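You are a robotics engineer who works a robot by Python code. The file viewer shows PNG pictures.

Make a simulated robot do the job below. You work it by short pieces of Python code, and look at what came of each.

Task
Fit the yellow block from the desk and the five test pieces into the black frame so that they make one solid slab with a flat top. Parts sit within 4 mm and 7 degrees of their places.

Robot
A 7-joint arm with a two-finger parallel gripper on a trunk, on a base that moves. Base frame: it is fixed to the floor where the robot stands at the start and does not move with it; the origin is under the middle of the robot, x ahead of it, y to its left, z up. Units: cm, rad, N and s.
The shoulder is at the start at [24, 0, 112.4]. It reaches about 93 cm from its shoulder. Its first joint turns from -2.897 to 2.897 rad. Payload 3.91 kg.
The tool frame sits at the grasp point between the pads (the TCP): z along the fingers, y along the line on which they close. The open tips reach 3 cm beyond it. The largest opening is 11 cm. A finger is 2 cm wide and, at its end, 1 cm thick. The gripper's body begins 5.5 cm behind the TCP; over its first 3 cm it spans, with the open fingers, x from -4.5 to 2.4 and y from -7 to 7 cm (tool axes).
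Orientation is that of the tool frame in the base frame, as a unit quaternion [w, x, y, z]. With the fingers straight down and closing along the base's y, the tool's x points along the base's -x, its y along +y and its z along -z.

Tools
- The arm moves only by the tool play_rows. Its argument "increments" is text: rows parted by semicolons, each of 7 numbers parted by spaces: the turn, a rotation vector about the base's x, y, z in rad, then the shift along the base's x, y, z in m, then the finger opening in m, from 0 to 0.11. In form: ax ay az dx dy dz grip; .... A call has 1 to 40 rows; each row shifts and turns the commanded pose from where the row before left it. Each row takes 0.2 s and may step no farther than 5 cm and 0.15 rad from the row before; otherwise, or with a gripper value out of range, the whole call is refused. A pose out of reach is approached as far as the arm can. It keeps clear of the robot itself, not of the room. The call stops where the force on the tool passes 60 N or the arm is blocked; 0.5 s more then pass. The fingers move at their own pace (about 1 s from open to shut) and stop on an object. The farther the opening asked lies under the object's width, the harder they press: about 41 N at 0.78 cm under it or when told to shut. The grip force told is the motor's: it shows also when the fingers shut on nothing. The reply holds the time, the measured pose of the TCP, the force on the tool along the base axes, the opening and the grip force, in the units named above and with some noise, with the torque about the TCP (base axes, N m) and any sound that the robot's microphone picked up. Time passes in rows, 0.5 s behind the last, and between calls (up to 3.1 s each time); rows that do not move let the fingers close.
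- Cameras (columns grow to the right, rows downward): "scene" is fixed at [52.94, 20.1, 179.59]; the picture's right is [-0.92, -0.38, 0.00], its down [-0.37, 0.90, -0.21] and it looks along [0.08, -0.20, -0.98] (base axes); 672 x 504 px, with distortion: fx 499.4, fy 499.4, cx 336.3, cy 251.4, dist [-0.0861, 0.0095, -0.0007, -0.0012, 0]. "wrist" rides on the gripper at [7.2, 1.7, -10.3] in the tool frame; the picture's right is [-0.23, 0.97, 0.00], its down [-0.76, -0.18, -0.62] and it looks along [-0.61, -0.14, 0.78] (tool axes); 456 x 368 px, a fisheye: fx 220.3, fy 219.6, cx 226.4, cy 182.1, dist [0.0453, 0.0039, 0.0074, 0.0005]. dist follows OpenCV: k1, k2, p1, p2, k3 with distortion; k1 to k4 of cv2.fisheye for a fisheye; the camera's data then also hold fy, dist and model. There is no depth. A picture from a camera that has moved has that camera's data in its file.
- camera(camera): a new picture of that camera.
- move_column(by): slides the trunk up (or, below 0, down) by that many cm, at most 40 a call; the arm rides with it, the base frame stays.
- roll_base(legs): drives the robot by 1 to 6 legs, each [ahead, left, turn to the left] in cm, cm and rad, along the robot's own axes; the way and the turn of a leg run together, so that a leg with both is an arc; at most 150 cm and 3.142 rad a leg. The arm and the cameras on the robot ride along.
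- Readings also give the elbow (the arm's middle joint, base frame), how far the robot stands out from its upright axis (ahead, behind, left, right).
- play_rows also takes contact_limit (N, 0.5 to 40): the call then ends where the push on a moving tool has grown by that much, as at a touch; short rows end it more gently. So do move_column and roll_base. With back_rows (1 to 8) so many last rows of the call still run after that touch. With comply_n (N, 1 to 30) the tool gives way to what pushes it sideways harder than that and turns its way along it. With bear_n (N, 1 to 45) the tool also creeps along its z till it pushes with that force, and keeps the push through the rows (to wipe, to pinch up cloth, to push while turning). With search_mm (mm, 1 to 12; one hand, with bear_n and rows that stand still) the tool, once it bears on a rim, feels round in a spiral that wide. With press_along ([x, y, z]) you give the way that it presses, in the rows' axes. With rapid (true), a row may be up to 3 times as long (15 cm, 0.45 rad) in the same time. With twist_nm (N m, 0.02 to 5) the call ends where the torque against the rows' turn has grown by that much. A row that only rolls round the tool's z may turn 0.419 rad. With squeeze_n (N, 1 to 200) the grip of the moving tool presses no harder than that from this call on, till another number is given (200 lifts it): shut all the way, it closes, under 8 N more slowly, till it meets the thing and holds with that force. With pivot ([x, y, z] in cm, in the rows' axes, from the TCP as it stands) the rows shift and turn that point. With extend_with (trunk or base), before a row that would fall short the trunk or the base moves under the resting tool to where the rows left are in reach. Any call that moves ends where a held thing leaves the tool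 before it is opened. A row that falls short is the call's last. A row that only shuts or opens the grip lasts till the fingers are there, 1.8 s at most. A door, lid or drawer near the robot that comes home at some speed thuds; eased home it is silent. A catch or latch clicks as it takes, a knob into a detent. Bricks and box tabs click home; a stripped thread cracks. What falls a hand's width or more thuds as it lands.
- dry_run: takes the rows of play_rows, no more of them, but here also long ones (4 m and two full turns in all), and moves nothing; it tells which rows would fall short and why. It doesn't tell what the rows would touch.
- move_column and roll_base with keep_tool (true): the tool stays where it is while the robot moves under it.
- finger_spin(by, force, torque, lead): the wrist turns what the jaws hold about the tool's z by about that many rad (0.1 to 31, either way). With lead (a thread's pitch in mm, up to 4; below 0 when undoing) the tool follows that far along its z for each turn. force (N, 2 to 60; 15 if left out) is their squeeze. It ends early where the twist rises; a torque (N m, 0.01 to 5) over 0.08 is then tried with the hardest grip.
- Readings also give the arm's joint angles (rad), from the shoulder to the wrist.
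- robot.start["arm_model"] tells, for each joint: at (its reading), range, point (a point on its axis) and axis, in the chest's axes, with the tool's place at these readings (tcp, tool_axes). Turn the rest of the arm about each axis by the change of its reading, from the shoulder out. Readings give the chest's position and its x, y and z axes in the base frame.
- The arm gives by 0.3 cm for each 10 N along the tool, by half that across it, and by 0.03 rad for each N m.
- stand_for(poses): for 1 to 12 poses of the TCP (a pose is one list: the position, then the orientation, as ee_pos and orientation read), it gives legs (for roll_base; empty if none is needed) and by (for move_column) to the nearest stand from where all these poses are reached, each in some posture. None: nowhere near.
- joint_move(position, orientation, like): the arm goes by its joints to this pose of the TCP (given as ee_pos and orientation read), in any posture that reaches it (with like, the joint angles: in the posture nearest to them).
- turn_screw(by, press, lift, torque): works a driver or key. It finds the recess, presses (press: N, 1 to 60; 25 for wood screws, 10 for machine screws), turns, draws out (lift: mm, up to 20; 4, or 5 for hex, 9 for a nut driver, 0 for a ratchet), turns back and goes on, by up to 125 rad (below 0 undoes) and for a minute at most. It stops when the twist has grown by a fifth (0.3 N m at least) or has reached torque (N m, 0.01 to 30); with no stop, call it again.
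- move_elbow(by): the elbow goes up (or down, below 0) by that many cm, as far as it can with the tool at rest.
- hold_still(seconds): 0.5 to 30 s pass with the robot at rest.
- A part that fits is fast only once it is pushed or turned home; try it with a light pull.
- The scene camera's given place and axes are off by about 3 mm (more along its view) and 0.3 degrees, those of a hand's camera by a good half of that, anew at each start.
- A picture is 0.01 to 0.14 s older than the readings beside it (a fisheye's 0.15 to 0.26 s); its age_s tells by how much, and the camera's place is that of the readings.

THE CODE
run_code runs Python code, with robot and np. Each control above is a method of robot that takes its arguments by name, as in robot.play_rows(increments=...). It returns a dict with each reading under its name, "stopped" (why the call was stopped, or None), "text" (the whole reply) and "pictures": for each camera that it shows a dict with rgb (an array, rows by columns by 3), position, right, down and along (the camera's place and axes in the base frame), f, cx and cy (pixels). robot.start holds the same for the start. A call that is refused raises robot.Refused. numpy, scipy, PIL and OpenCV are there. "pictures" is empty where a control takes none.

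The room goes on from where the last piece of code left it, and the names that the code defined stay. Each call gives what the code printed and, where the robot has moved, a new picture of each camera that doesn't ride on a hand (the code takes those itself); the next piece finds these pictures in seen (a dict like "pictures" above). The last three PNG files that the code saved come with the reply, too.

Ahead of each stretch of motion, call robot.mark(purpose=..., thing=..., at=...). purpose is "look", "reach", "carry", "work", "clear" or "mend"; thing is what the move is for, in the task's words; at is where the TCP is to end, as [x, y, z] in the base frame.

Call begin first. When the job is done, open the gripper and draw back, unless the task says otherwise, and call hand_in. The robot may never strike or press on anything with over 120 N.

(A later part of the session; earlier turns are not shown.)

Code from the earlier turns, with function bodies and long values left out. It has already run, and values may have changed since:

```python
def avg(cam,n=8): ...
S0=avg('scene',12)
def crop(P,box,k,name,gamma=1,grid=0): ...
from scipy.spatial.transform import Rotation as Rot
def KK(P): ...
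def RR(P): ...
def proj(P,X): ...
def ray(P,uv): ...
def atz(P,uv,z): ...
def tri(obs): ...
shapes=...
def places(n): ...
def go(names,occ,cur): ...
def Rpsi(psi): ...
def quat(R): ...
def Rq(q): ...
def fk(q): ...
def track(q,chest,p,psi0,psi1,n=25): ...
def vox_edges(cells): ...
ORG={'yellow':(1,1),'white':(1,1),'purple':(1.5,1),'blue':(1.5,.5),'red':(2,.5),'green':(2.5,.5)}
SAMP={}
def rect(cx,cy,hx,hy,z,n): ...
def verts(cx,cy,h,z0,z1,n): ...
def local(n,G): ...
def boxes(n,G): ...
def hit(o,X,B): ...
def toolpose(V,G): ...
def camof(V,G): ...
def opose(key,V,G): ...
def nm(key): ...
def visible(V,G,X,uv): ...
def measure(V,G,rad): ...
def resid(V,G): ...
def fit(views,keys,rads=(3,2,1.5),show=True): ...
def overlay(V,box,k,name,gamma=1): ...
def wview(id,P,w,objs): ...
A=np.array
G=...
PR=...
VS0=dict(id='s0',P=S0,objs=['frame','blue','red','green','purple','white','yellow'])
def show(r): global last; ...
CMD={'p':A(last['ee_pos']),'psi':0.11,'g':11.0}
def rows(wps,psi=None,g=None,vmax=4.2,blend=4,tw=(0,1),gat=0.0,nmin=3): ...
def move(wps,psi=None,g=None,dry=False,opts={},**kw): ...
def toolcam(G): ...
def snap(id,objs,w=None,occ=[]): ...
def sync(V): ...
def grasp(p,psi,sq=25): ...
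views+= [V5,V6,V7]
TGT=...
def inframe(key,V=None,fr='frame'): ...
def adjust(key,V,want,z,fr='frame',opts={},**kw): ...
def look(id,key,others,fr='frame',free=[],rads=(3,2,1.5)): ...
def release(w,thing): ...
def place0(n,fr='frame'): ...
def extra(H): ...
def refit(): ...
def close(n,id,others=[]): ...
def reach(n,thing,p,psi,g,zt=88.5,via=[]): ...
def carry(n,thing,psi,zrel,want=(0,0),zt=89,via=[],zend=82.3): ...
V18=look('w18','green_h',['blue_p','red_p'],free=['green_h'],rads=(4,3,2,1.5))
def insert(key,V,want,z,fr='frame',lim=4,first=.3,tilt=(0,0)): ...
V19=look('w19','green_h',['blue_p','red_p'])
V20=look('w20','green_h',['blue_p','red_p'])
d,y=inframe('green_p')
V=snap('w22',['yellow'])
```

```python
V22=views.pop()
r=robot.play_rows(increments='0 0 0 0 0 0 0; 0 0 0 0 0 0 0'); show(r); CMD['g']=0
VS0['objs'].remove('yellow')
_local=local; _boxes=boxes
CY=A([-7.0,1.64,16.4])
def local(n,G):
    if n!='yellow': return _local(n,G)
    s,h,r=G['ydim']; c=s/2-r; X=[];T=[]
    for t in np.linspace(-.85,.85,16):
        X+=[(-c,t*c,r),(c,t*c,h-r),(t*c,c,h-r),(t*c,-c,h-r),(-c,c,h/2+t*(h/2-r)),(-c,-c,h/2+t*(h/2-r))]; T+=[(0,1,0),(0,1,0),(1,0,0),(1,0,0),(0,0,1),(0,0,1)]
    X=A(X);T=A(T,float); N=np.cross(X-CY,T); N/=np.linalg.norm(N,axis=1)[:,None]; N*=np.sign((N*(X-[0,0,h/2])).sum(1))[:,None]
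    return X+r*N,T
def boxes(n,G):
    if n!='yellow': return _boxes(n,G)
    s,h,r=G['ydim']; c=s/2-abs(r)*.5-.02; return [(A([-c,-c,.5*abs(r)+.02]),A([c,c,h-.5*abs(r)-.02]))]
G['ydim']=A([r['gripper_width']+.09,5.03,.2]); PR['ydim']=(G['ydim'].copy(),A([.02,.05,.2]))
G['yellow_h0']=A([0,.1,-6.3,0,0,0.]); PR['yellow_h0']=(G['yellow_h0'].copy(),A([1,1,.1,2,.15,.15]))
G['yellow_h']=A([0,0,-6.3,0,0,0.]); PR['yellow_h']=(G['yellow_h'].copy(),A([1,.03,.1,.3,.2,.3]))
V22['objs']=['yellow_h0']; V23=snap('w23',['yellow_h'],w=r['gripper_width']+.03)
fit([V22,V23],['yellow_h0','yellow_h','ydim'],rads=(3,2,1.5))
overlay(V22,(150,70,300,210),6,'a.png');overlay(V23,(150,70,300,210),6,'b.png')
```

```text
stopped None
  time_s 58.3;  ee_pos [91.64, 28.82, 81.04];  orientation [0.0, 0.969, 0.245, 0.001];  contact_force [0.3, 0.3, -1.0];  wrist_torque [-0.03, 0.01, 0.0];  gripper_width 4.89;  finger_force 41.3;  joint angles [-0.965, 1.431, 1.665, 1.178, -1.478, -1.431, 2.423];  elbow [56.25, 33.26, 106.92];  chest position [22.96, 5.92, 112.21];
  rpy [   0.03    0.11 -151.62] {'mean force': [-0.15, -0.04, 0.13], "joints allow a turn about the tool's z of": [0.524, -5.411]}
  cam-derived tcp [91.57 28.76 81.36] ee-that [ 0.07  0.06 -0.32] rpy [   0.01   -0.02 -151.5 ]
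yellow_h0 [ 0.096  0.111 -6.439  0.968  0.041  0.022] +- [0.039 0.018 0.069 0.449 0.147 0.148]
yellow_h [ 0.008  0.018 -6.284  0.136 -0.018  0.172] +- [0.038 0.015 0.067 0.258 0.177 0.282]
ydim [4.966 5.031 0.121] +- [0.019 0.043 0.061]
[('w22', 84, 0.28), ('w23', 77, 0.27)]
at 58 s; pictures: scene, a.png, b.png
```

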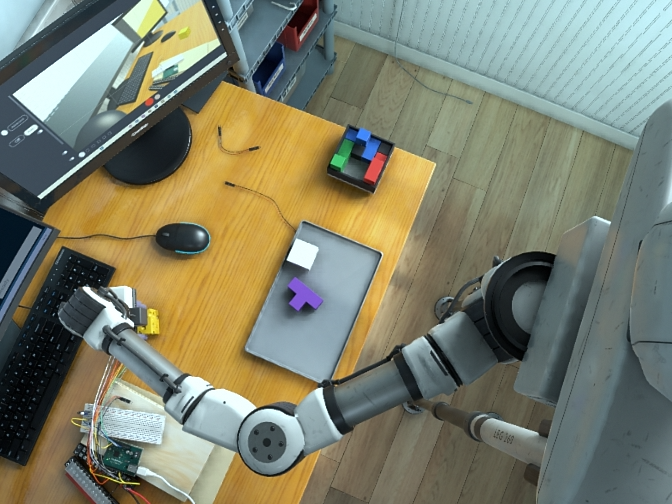

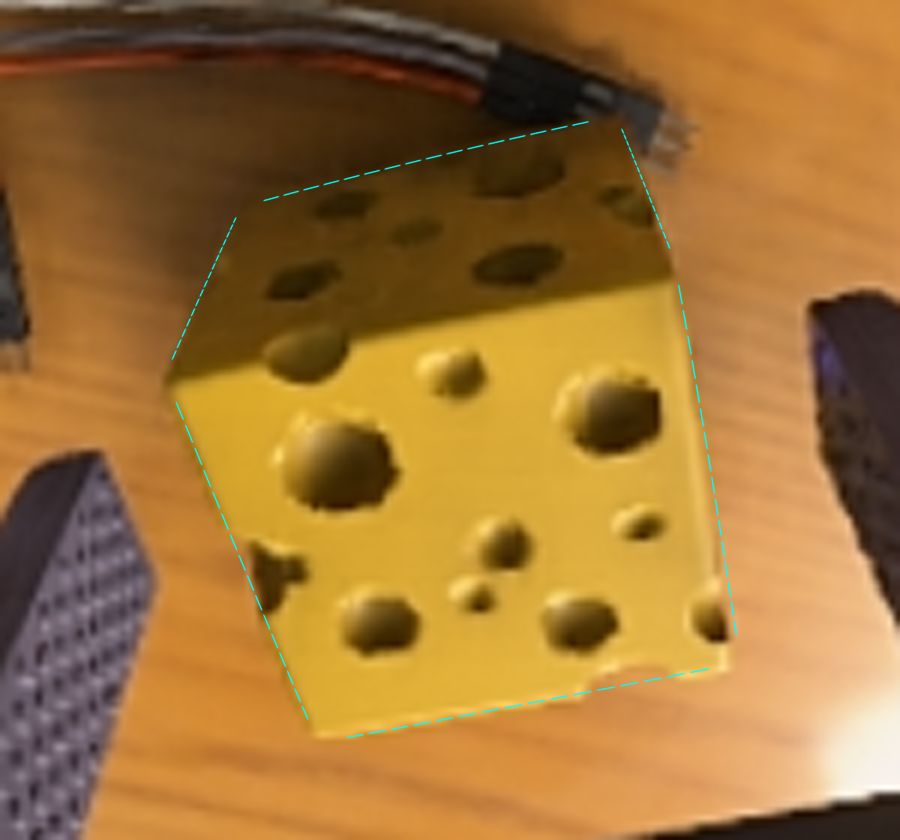

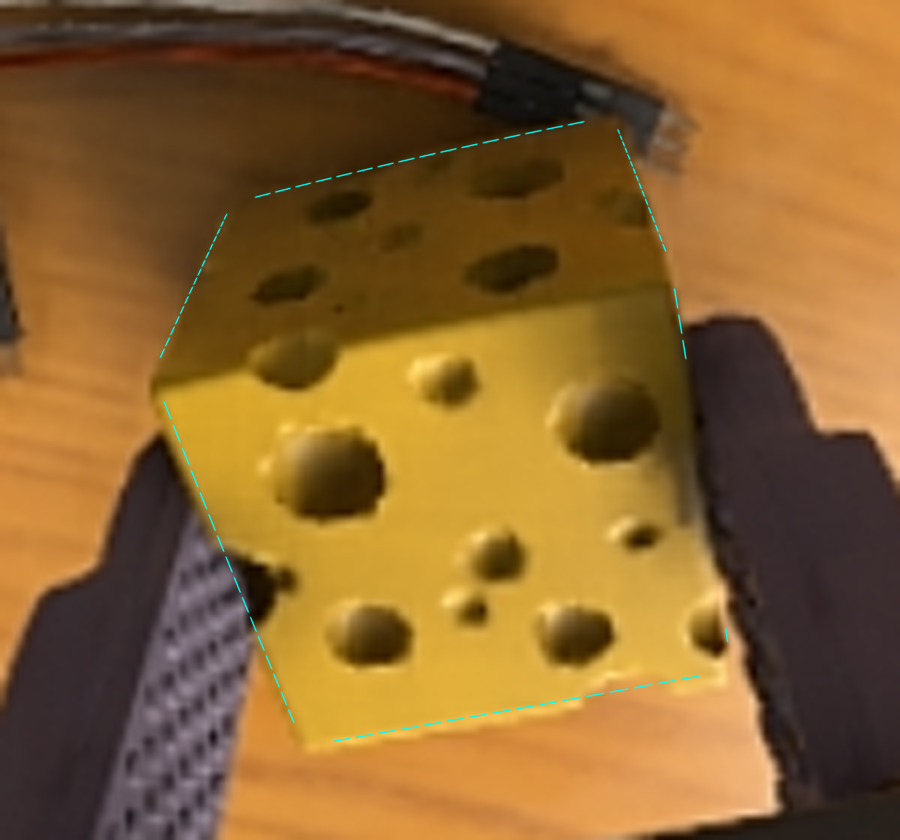

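```python
r=carry('yellow','yellow block',-182.0,5.8,want=(0,0.0),zt=89.8)
V24=look('w24','yellow_h',['blue_p','red_p','green_p'],free=['yellow_h'],rads=(4,3,2,1.5))
overlay(V24,(120,20,380,220),5,'b.png',.7); crop(V24['P'],(160,70,300,210),8,'a.png',1.2,grid=20);
```

```text
22 every row is in reach
stopped None
  time_s 63.0;  ee_pos [63.83, -18.65, 87.61];  orientation [0.001, 1.0, -0.018, -0.004];  contact_force [0.0, 0.3, -0.2];  wrist_torque [0.01, 0.03, 0.0];  gripper_width 4.89;  finger_force 40.9;  joint angles [-0.414, 1.496, 1.655, 2.171, -1.468, -1.543, 1.415];  elbow [67.29, 17.35, 109.27];  chest position [23.04, 5.99, 112.53];
  rpy [  0.12  -0.46 177.94] {"joints allow a turn about the tool's z of": [1.571, -4.538]}
  cmd {'p': array([ 63.82, -18.9 ,  87.78]), 'psi': -182.0, 'g': 0} err [ 0.01  0.25 -0.17]
  cam-derived tcp [ 63.83 -18.71  87.78] ee-that [-0.    0.06 -0.17] rpy [  0.08  -0.26 178.21]
w24 [-0.055 -0.181  0.123 -0.107  0.024 -0.055] +- [0.015 0.016 0.029 0.076 0.074 0.068]
yellow_h [-0.001  0.01  -6.12  -0.035 -0.008  0.189] +- [0.025 0.014 0.034 0.246 0.17  0.277]
[('w24', 263, 0.23)]
yellow_h off its place (frame axes) [-0.07   0.026  6.004] yaw -0.10 lean [0.088 0.183]
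at 63 s; pictures: scene, b.png, a.png
```

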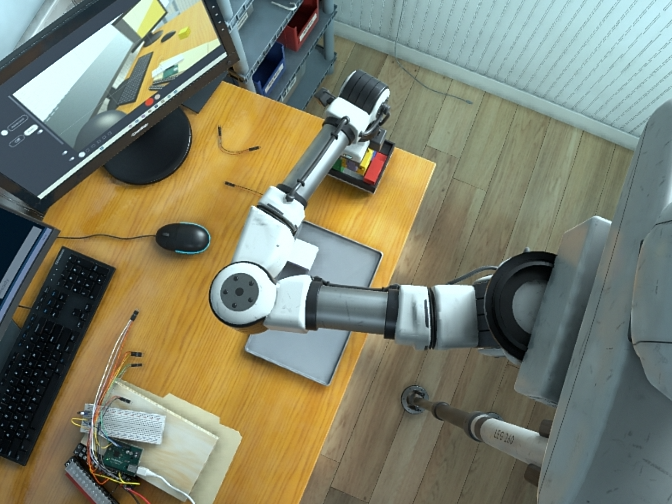

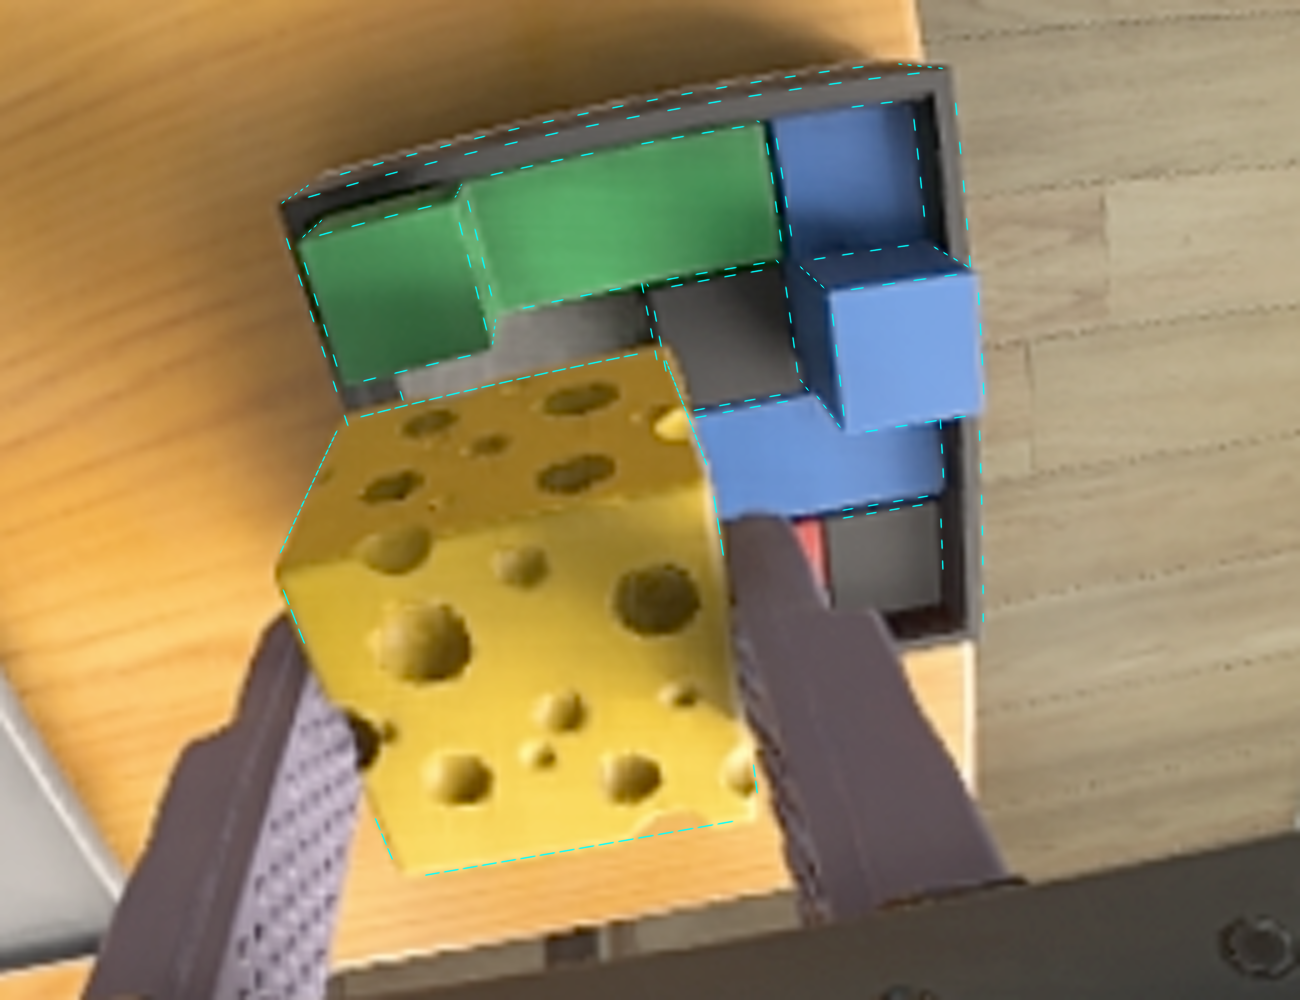

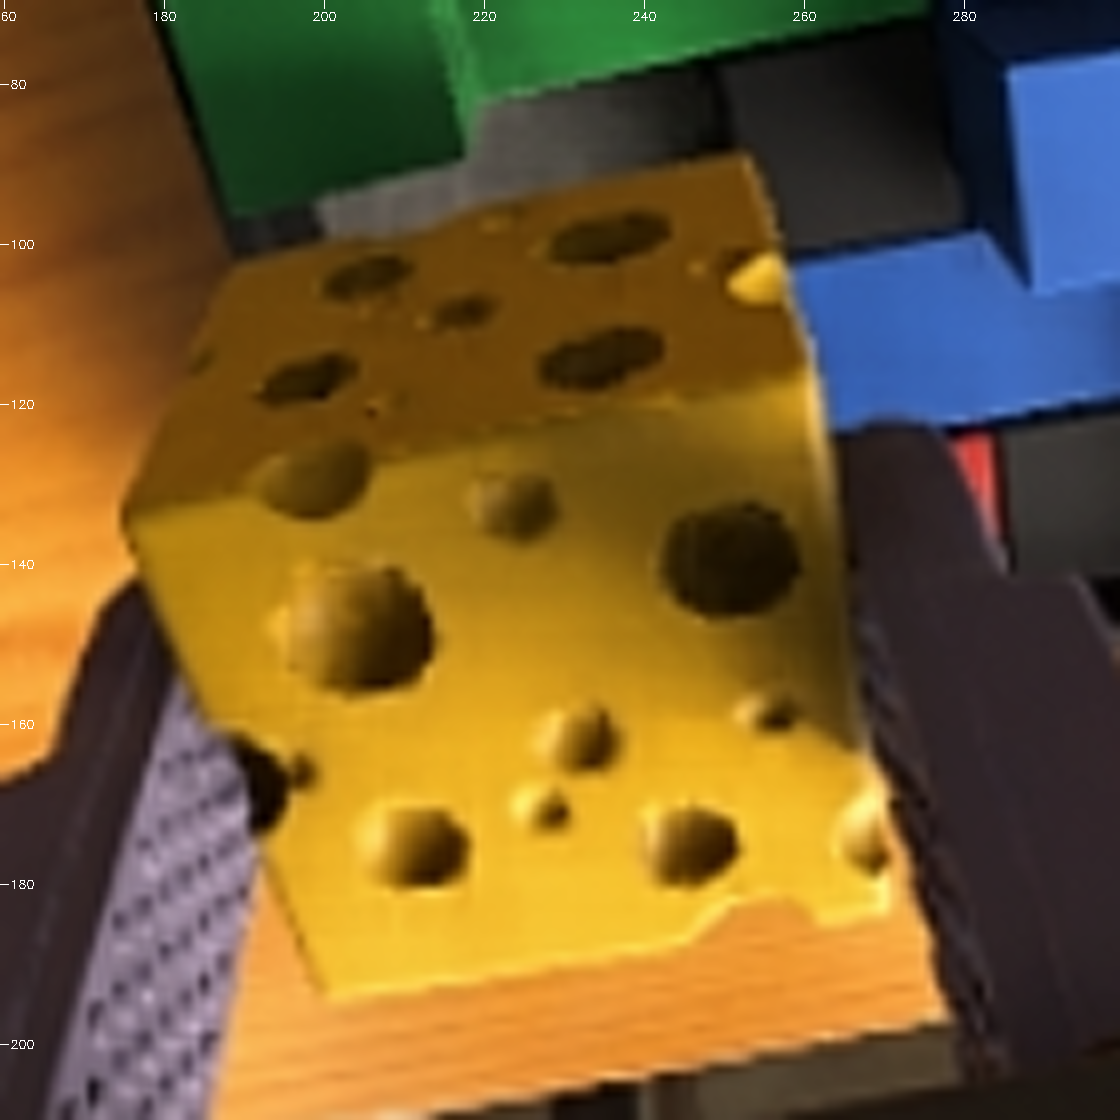

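```python
PR['w24']=(np.zeros(6),A([.2]*3+[.1]*3)); PR['yellow_h']=(A([0,0,-6.2,0,0,0.]),A([1,.03,.15,.3,.2,.5]))
fit([V24],['w24','yellow_h','ydim'],rads=(2,1.5)); inframe('yellow_h',V24)
fit(views,[k for k in G if k not in('yellow_h0',)],rads=(2,1.5),show=False)
print(G['w24'],G['yellow_h'],G['ydim'],G['dim'],G['fdim'],G['frame'],G['wcam'])
for k in('blue_p','red_p','green_p'): inframe(k)
inframe('yellow_h',V24)
S2=avg('scene',8)
d=np.abs(S2['rgb'].astype(int)-S0['rgb']).astype(np.uint8); crop(np.hstack([S2['rgb'][110:210,310:410],np.clip(d[110:210,310:410].astype(int)*3,0,255).astype(np.uint8)]),(0,0,200,100),6,'a.png');
overlay(V24,(160,20,330,210),6,'b.png',.7)
```

```text
w24 [-0.049 -0.199  0.183 -0.022  0.023 -0.051] +- [0.019 0.019 0.034 0.097 0.093 0.079]
yellow_h [-0.022  0.01  -6.149 -0.007 -0.021  0.431] +- [0.054 0.015 0.109 0.244 0.171 0.422]
ydim [4.978 5.069 0.114] +- [0.019 0.046 0.09 ]
[('w24', 263, 0.22)]
yellow_h off its place (frame axes) [-0.043  0.016  6.035] yaw -0.06 lean [-0.153  0.085]
[-0.05 -0.18  0.2  -0.02  0.01 -0.03] [-0.02  0.01 -6.15  0.02 -0.01  0.48] [4.98 5.07 0.12] [2.56 0.14 2.52] [5.13 5.59 3.36 1.18 2.5 ] [ 63.74 -21.46  75.69  -1.74] [-0.24 -0.08  0.28  0.04 -0.08 -0.17]
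blue_p off its place (frame axes) [ 0.023 -0.062 -0.023] yaw -0.06 lean [0. 0.]
red_p off its place (frame axes) [-0.034 -0.019 -0.003] yaw -0.07 lean [0. 0.]
green_p off its place (frame axes) [ 0.018 -0.001  0.003] yaw -0.46 lean [0. 0.]
yellow_h off its place (frame axes) [-0.047  0.024  6.061] yaw -0.05 lean [-0.213  0.1  ]
at 63 s; pictures: a.png, b.png
```

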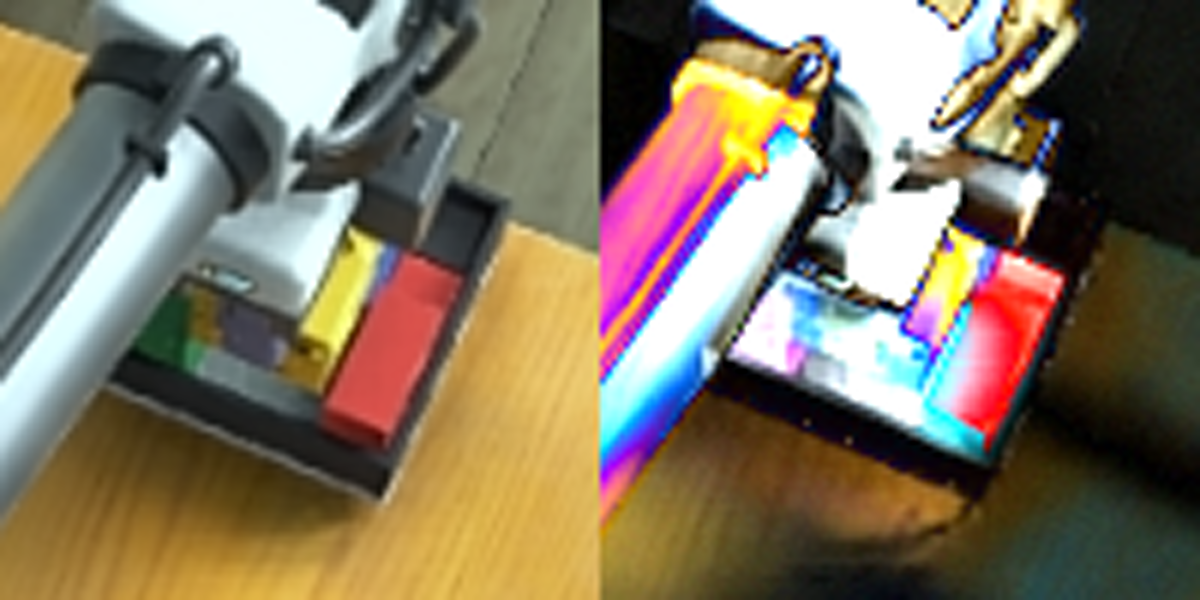

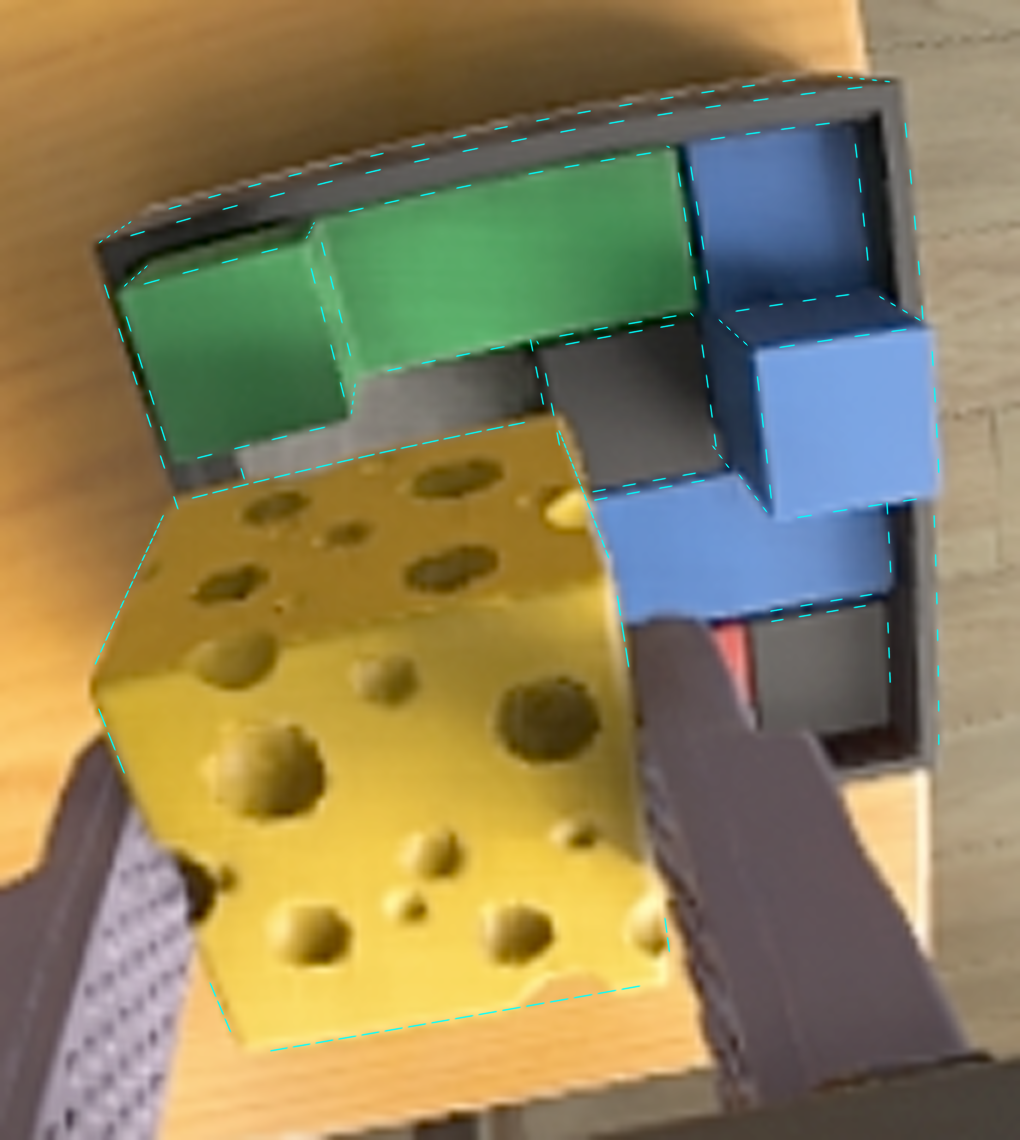

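```python
insert('yellow_h',V24,(-.01,-0.03),.42,first=.5,lim=5)
def look(id,key,others,fr='frame',free=[],rads=(3,2,1.5)):
    V=snap(id,[fr,key]+others,w=last['gripper_width']+.03); views.append(V); PR[id]=(np.zeros(6),A([.1]*3+[.1]*3))
    fit([V],[id]+free,rads=rads); inframe(key,V,fr); return V
V25=look('w25','yellow_h',['blue_p','red_p','green_p'])
overlay(V25,(120,0,380,220),5,'b.png',.7)
```

```text
yellow_h off its place (frame axes) [-0.047  0.024  6.061] yaw -0.05 lean [-0.213  0.1  ]
stopped stopped in row 13: the force on the tool changed by as much as was asked; the commanded pose now lies on the row's line, as far along as the tool got
  time_s 66.1;  ee_pos [63.99, -18.79, 84.21];  orientation [0.001, 1.0, -0.017, -0.002];  contact_force [-1.1, -0.3, 0.1];  wrist_torque [0.0, -0.02, -0.01];  gripper_width 4.89;  finger_force 40.8;  joint angles [-0.41, 1.449, 1.724, 2.149, -1.389, -1.506, 1.424];  elbow [67.11, 17.08, 107.64];  chest position [23.04, 5.99, 112.53];
  rpy [  0.12  -0.23 178.05] {"joints allow a turn about the tool's z of": [1.571, -4.538], 'stopped in row 13': "the force on the tool changed by as much as was asked; the commanded pose now lies on the row's line, as far along as the tool got"}
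time_s: 66.1
ee_pos: [63.99, -18.79, 84.21]
orientation: [0.001, 1.0, -0.017, -0.002]
contact_force: [-1.1, -0.3, 0.1]
wrist_torque: [0.0, -0.02, -0.01]
gripper_width: 4.89
finger_force: 40.8
joint angles: [-0.41, 1.449, 1.724, 2.149, -1.389, -1.506, 1.424]
elbow: [67.11, 17.08, 107.64]
joints allow a turn about the tool's z of: [1.571, -4.538]
trunk travel left (down, up): [-64.0, 4.3]
robot x, y, heading: [9.16, 5.81, 0.005]
stands out: [64.9, 34.0, 34.0, 34.0]
chest position: [23.04, 5.99, 112.53]
chest axes: [[1.0, 0.0024, -0.0001], [-0.0024, 1.0, 0.0], [0.0001, 0.0, 1.0]]
stopped in row 13: the force on the tool changed by as much as was asked; the commanded pose now lies on the row's line, as far along as the tool got
{'p': array([ 63.99, -18.79,  84.21]), 'psi': np.float64(-181.94594951841665), 'g': 0}
  cam-derived tcp [ 64.04 -18.92  84.18] ee-that [-0.05  0.13  0.03] rpy [  0.17  -0.28 178.21]
w25 [-0.117 -0.058 -0.026  0.025  0.027  0.022] +- [0.012 0.013 0.023 0.094 0.089 0.073]
[('w25', 237, 0.22)]
yellow_h off its place (frame axes) [ 0.067 -0.028  2.334] yaw -0.01 lean [-0.172  0.141]
at 66 s; pictures: scene, b.png
```

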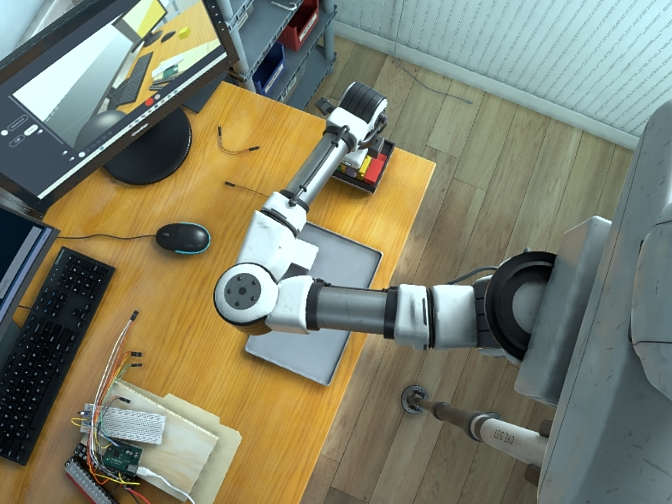

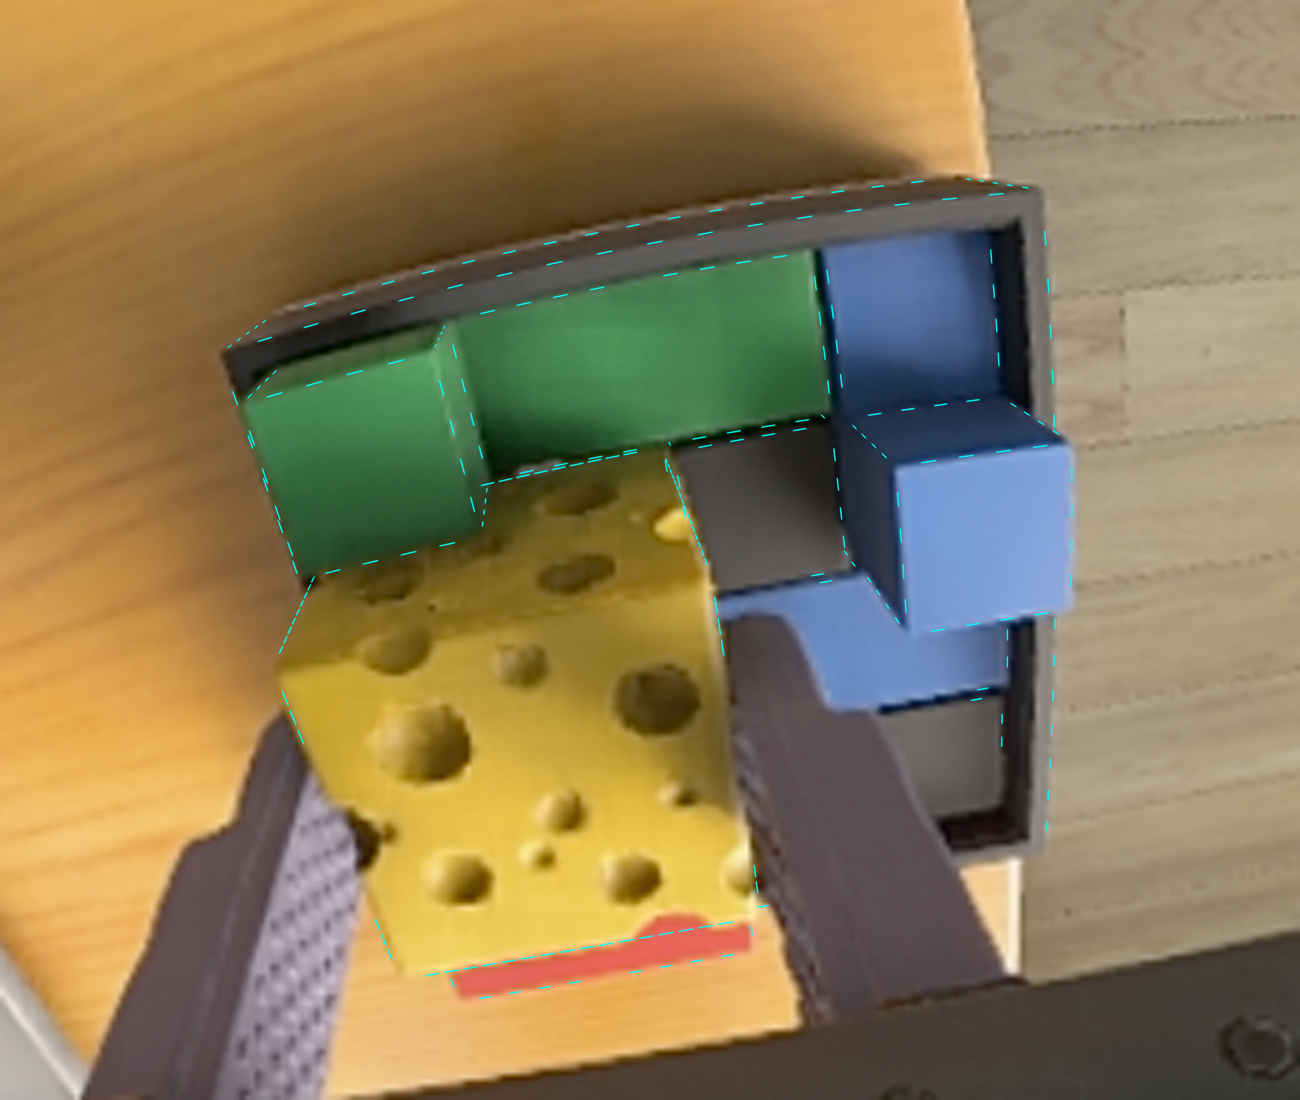

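```python
insert('yellow_h',V25,(-.02,-0.01),.42,first=.0,lim=6)
V26=look('w26','yellow_h',['blue_p','red_p','green_p'])
overlay(V26,(120,0,380,220),5,'b.png',.7)
```

```text
yellow_h off its place (frame axes) [ 0.067 -0.028  2.334] yaw -0.01 lean [-0.172  0.141]
stopped None
  time_s 68.2;  ee_pos [63.84, -18.95, 82.21];  orientation [-0.002, 1.0, -0.015, -0.004];  contact_force [0.5, 3.7, 0.3];  wrist_torque [0.18, 0.03, 0.01];  gripper_width 4.89;  finger_force 40.3;  joint angles [-0.405, 1.424, 1.763, 2.135, -1.351, -1.492, 1.422];  elbow [67.13, 16.82, 106.62];  chest position [23.03, 6.01, 112.53];
  rpy [ -0.22  -0.46 178.28] {"joints allow a turn about the tool's z of": [1.571, -4.538]}
{'p': array([ 63.9 , -18.77,  82.3 ]), 'psi': np.float64(-181.93704003606305), 'g': 0}
  cam-derived tcp [ 63.77 -18.98  82.39] ee-that [ 0.07  0.03 -0.18] rpy [ -0.19  -0.44 178.23]
w26 [-0.021  0.026  0.116  0.011 -0.02   0.056] +- [0.009 0.01  0.018 0.092 0.085 0.067]
[('w26', 227, 0.23)]
yellow_h off its place (frame axes) [-0.058 -0.019  0.582] yaw 0.04 lean [-0.058 -0.206]
at 68 s; pictures: scene, b.png
```

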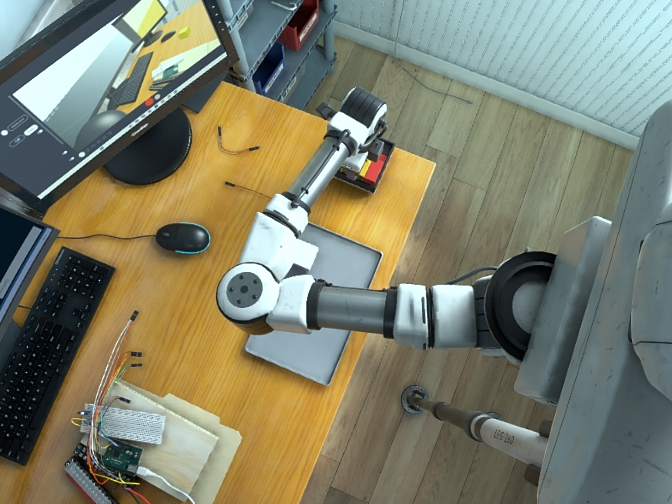

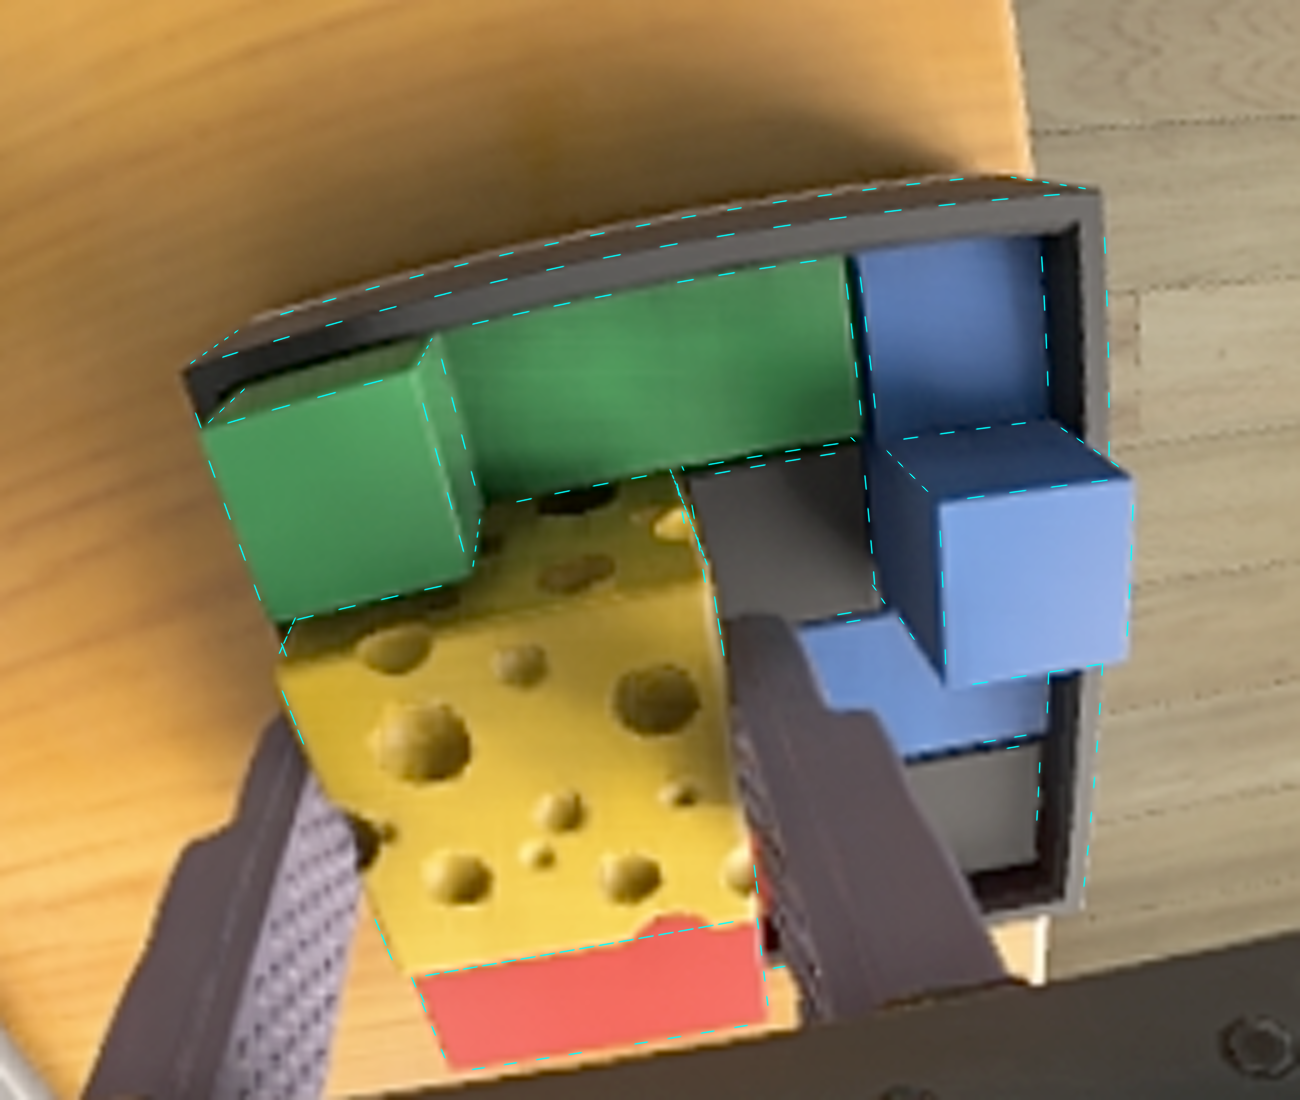

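```python
release(6.2,'yellow block')
V=snap('w27',['frame','blue_p','red_p','green_p','yellow_h0']); G['yellow_h0']=G['yellow_h']+[0,0,-.5,0,0,0]; PR['yellow_h0']=(G['yellow_h0'].copy(),A([1,1,1,2,.3,.3])); PR['w27']=(np.zeros(6),A([.1]*6))
fit([V],['w27','yellow_h0']); d,y=inframe('yellow_h0',V)
overlay(V,(120,0,380,220),4,'a.png',.7)
assert np.abs(d).max()<.3
reach('purple','purple test piece',[G['purple'][0],G['purple'][1],79.3],-196.6,6.8,zt=87.5)
V=snap('w28',['purple','white']); views.append(V)
fit([V],['w28'],rads=(4,3,2)); overlay(V,(110,20,340,220),5,'b.png',1); print(toolpose(V,G)[0],G['purple'])
```

```text
stopped None
  time_s 69.0;  ee_pos [63.79, -18.88, 82.32];  orientation [0.001, 1.0, -0.016, -0.002];  contact_force [-0.1, -0.7, 0.2];  wrist_torque [0.0, -0.03, -0.02];  gripper_width 6.2;  finger_force 0.1;  joint angles [-0.407, 1.422, 1.763, 2.136, -1.346, -1.487, 1.422];  elbow [66.99, 17.0, 106.62];  chest position [23.04, 5.99, 112.53];
  rpy [  0.12  -0.23 178.17] {'mean force': [-0.3, 1.81, 0.27], "joints allow a turn about the tool's z of": [1.571, -4.538]}
  cam-derived tcp [ 63.88 -19.06  82.45] ee-that [-0.09  0.18 -0.13] rpy [  0.25  -0.18 178.23]
w27 [-0.027 -0.057 -0.082 -0.008  0.004  0.021] +- [0.009 0.01  0.017 0.093 0.085 0.068]
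yellow_h0 [ 0.01  -0.038 -6.704  0.587  0.001  0.476] +- [0.036 0.023 0.037 0.322 0.273 0.294]
[('w27', 250, 0.2)]
yellow_h0 off its place (frame axes) [-0.038 -0.113 -0.089] yaw 0.58 lean [-0.295  0.258]
every row is in reach
stopped None
  time_s 72.2;  ee_pos [63.78, 11.39, 79.44];  orientation [0.002, 0.99, -0.143, -0.001];  contact_force [-0.1, 0.1, 0.2];  wrist_torque [0.03, 0.0, -0.03];  gripper_width 6.79;  finger_force 0.0;  joint angles [-1.358, 1.489, 1.953, 2.367, -1.239, -1.365, 2.372];  elbow [43.74, 40.49, 108.06];  chest position [22.9, 5.85, 112.49];
  rpy [  0.24  -0.08 163.56] {"joints allow a turn about the tool's z of": [0.698, -5.585]}
  cmd {'p': array([63.81, 11.5 , 79.3 ]), 'psi': -196.6, 'g': 6.8} err [-0.03 -0.11  0.14]
  cam-derived tcp [63.81 11.23 79.51] ee-that [-0.03  0.16 -0.07] rpy [  0.35   0.09 163.64]
w28 [ 0.108 -0.106 -0.117  0.016  0.005  0.03 ] +- [0.016 0.01  0.024 0.078 0.079 0.073]
[('w28', 101, 0.25)]
[63.9  11.21 79.36] [ 63.81  11.5   75.24 -16.41]
at 72 s; pictures: scene, a.png, b.png
```

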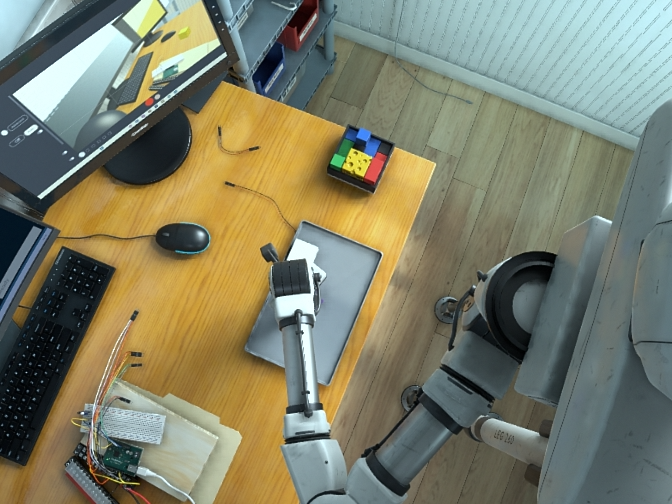

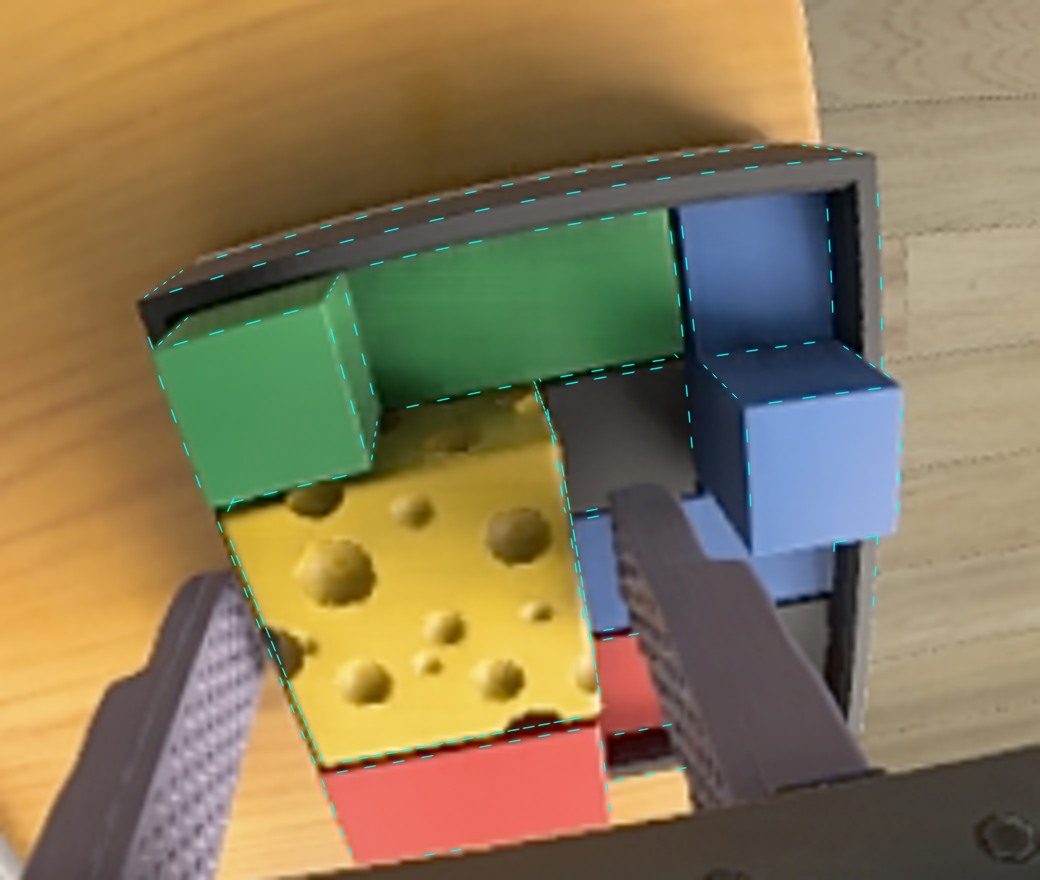

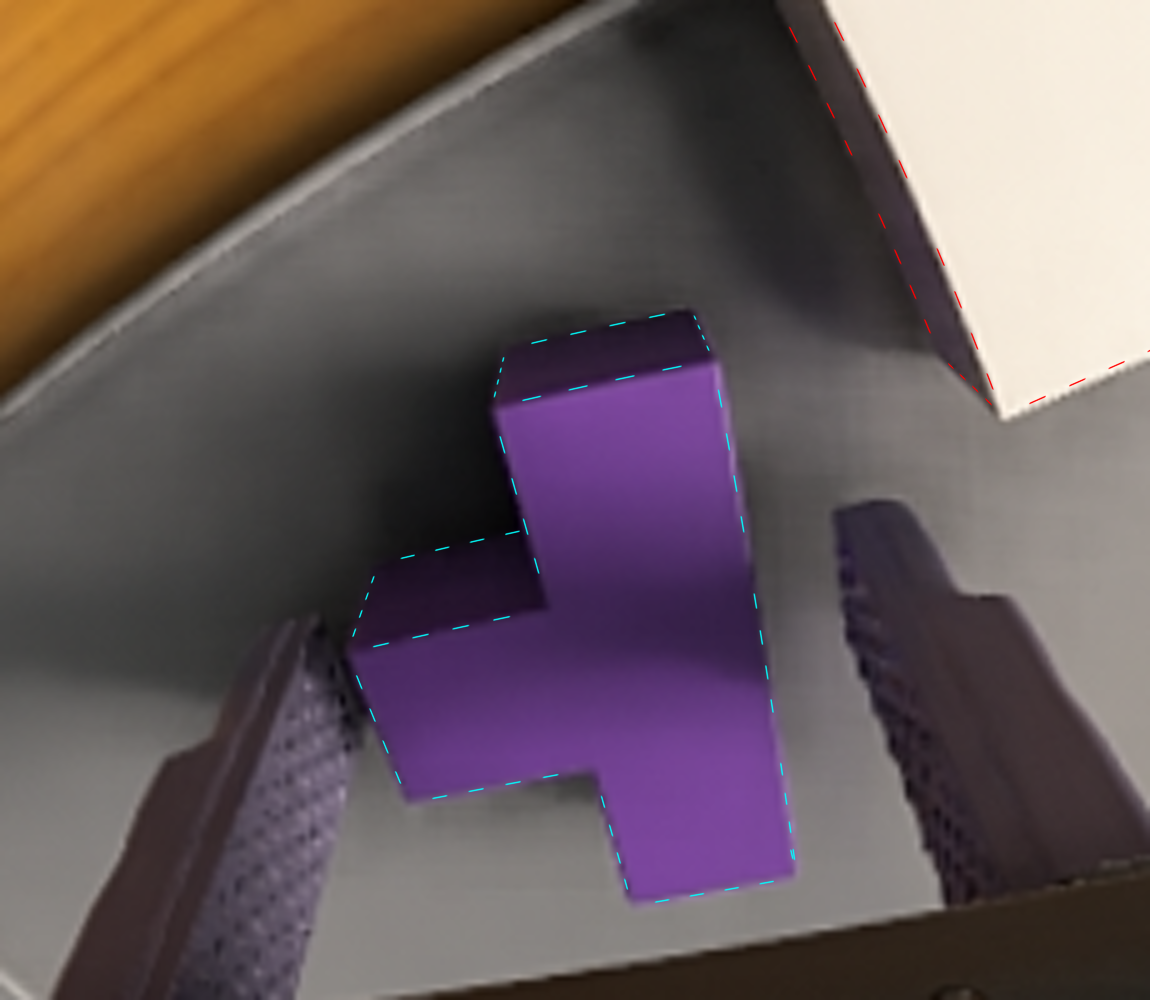

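```python
shapes['cheese']=shapes['yellow']; ORG['cheese']=ORG['yellow']; SAMP['cheese']=SAMP['yellow']; TGT['cheese']=TGT['yellow']
_local2=local; _boxes2=boxes
def local(n,G):
    if n!='cheese': return _local2(n,G)
    L,O,T=SAMP[n]; return L*[4.92/2,4.92/2,5.0/2],T
def boxes(n,G):
    if n!='cheese': return _boxes2(n,G)
    return [(A([-2.43,-2.43,.03]),A([2.43,2.43,4.97]))]
G['cheese_p']=place0('cheese')+[-.04,-.11,0,.5]
V=close('purple','w29',['white'])
assert 4.6<last['gripper_width']<5.2
r=carry('purple','purple test piece',-91.9,3.3,want=(-.01,-0.05),zt=87.5)
PL_=['blue_p','red_p','green_p','cheese_p']
V30=look('w30','purple_h',PL_,free=['purple_h','cheese_p'],rads=(4,3,2,1.5)); inframe('cheese_p')
overlay(V30,(70,10,330,220),5,'b.png',.7)
```

```text
stopped None
  time_s 73.5;  ee_pos [63.8, 11.37, 79.4];  orientation [0.002, 0.989, -0.145, 0.0];  contact_force [-0.5, -0.1, -0.8];  wrist_torque [-0.01, -0.02, 0.02];  gripper_width 4.88;  finger_force 40.4;  joint angles [-1.356, 1.489, 1.953, 2.365, -1.237, -1.363, 2.377];  elbow [43.74, 40.49, 108.06];  chest position [22.91, 5.85, 112.49];
  rpy [  0.23   0.03 163.32] {'mean force': [-0.12, 0.05, 0.25], "joints allow a turn about the tool's z of": [0.698, -5.585]}
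  cam-derived tcp [63.87 11.25 79.42] ee-that [-0.07  0.12 -0.02] rpy [  0.3    0.07 163.46]
expected [ 0.08 -0.19 -4.17] 180
purple_h [  0.204  -0.009  -4.062 179.88    0.048   0.282] +- [0.031 0.015 0.045 0.204 0.27  0.357]
[('w29', 60, 0.19)]
19 every row is in reach
stopped None
  time_s 77.7;  ee_pos [66.25, -22.79, 85.58];  orientation [0.002, 0.72, 0.694, -0.001];  contact_force [0.5, -0.5, 0.2];  wrist_torque [0.02, -0.01, 0.01];  gripper_width 4.88;  finger_force 41.0;  joint angles [-0.305, 1.382, 1.623, 2.014, -1.377, -1.602, -0.101];  elbow [67.73, 13.24, 105.72];  chest position [23.04, 5.99, 112.51];
  rpy [  0.09  -0.24 -92.11] {"joints allow a turn about the tool's z of": [3.142, -2.967]}
  cmd {'p': array([ 66.26, -22.66,  85.57]), 'psi': -91.9, 'g': 0} err [-0.01 -0.13  0.01]
  cam-derived tcp [ 66.25 -22.87  85.66] ee-that [-0.    0.08 -0.08] rpy [  0.07  -0.06 -91.92]
w30 [ 0.034 -0.019  0.026 -0.011  0.016  0.036] +- [0.017 0.016 0.03  0.091 0.095 0.08 ]
purple_h [  0.184  -0.026  -4.005 179.796   0.077   0.469] +- [0.027 0.015 0.043 0.195 0.266 0.339]
cheese_p [ 63.8   -18.988  75.685  -1.206] +- [0.023 0.017 0.019 0.426]
[('w30', 228, 0.14)]
purple_h off its place (frame axes) [ 0.007 -0.219  3.435] yaw -0.34 lean [-0.137 -0.4  ]
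cheese_p off its place (frame axes) [-0.016 -0.081 -0.   ] yaw 0.53 lean [0. 0.]
at 78 s; pictures: scene, b.png
```

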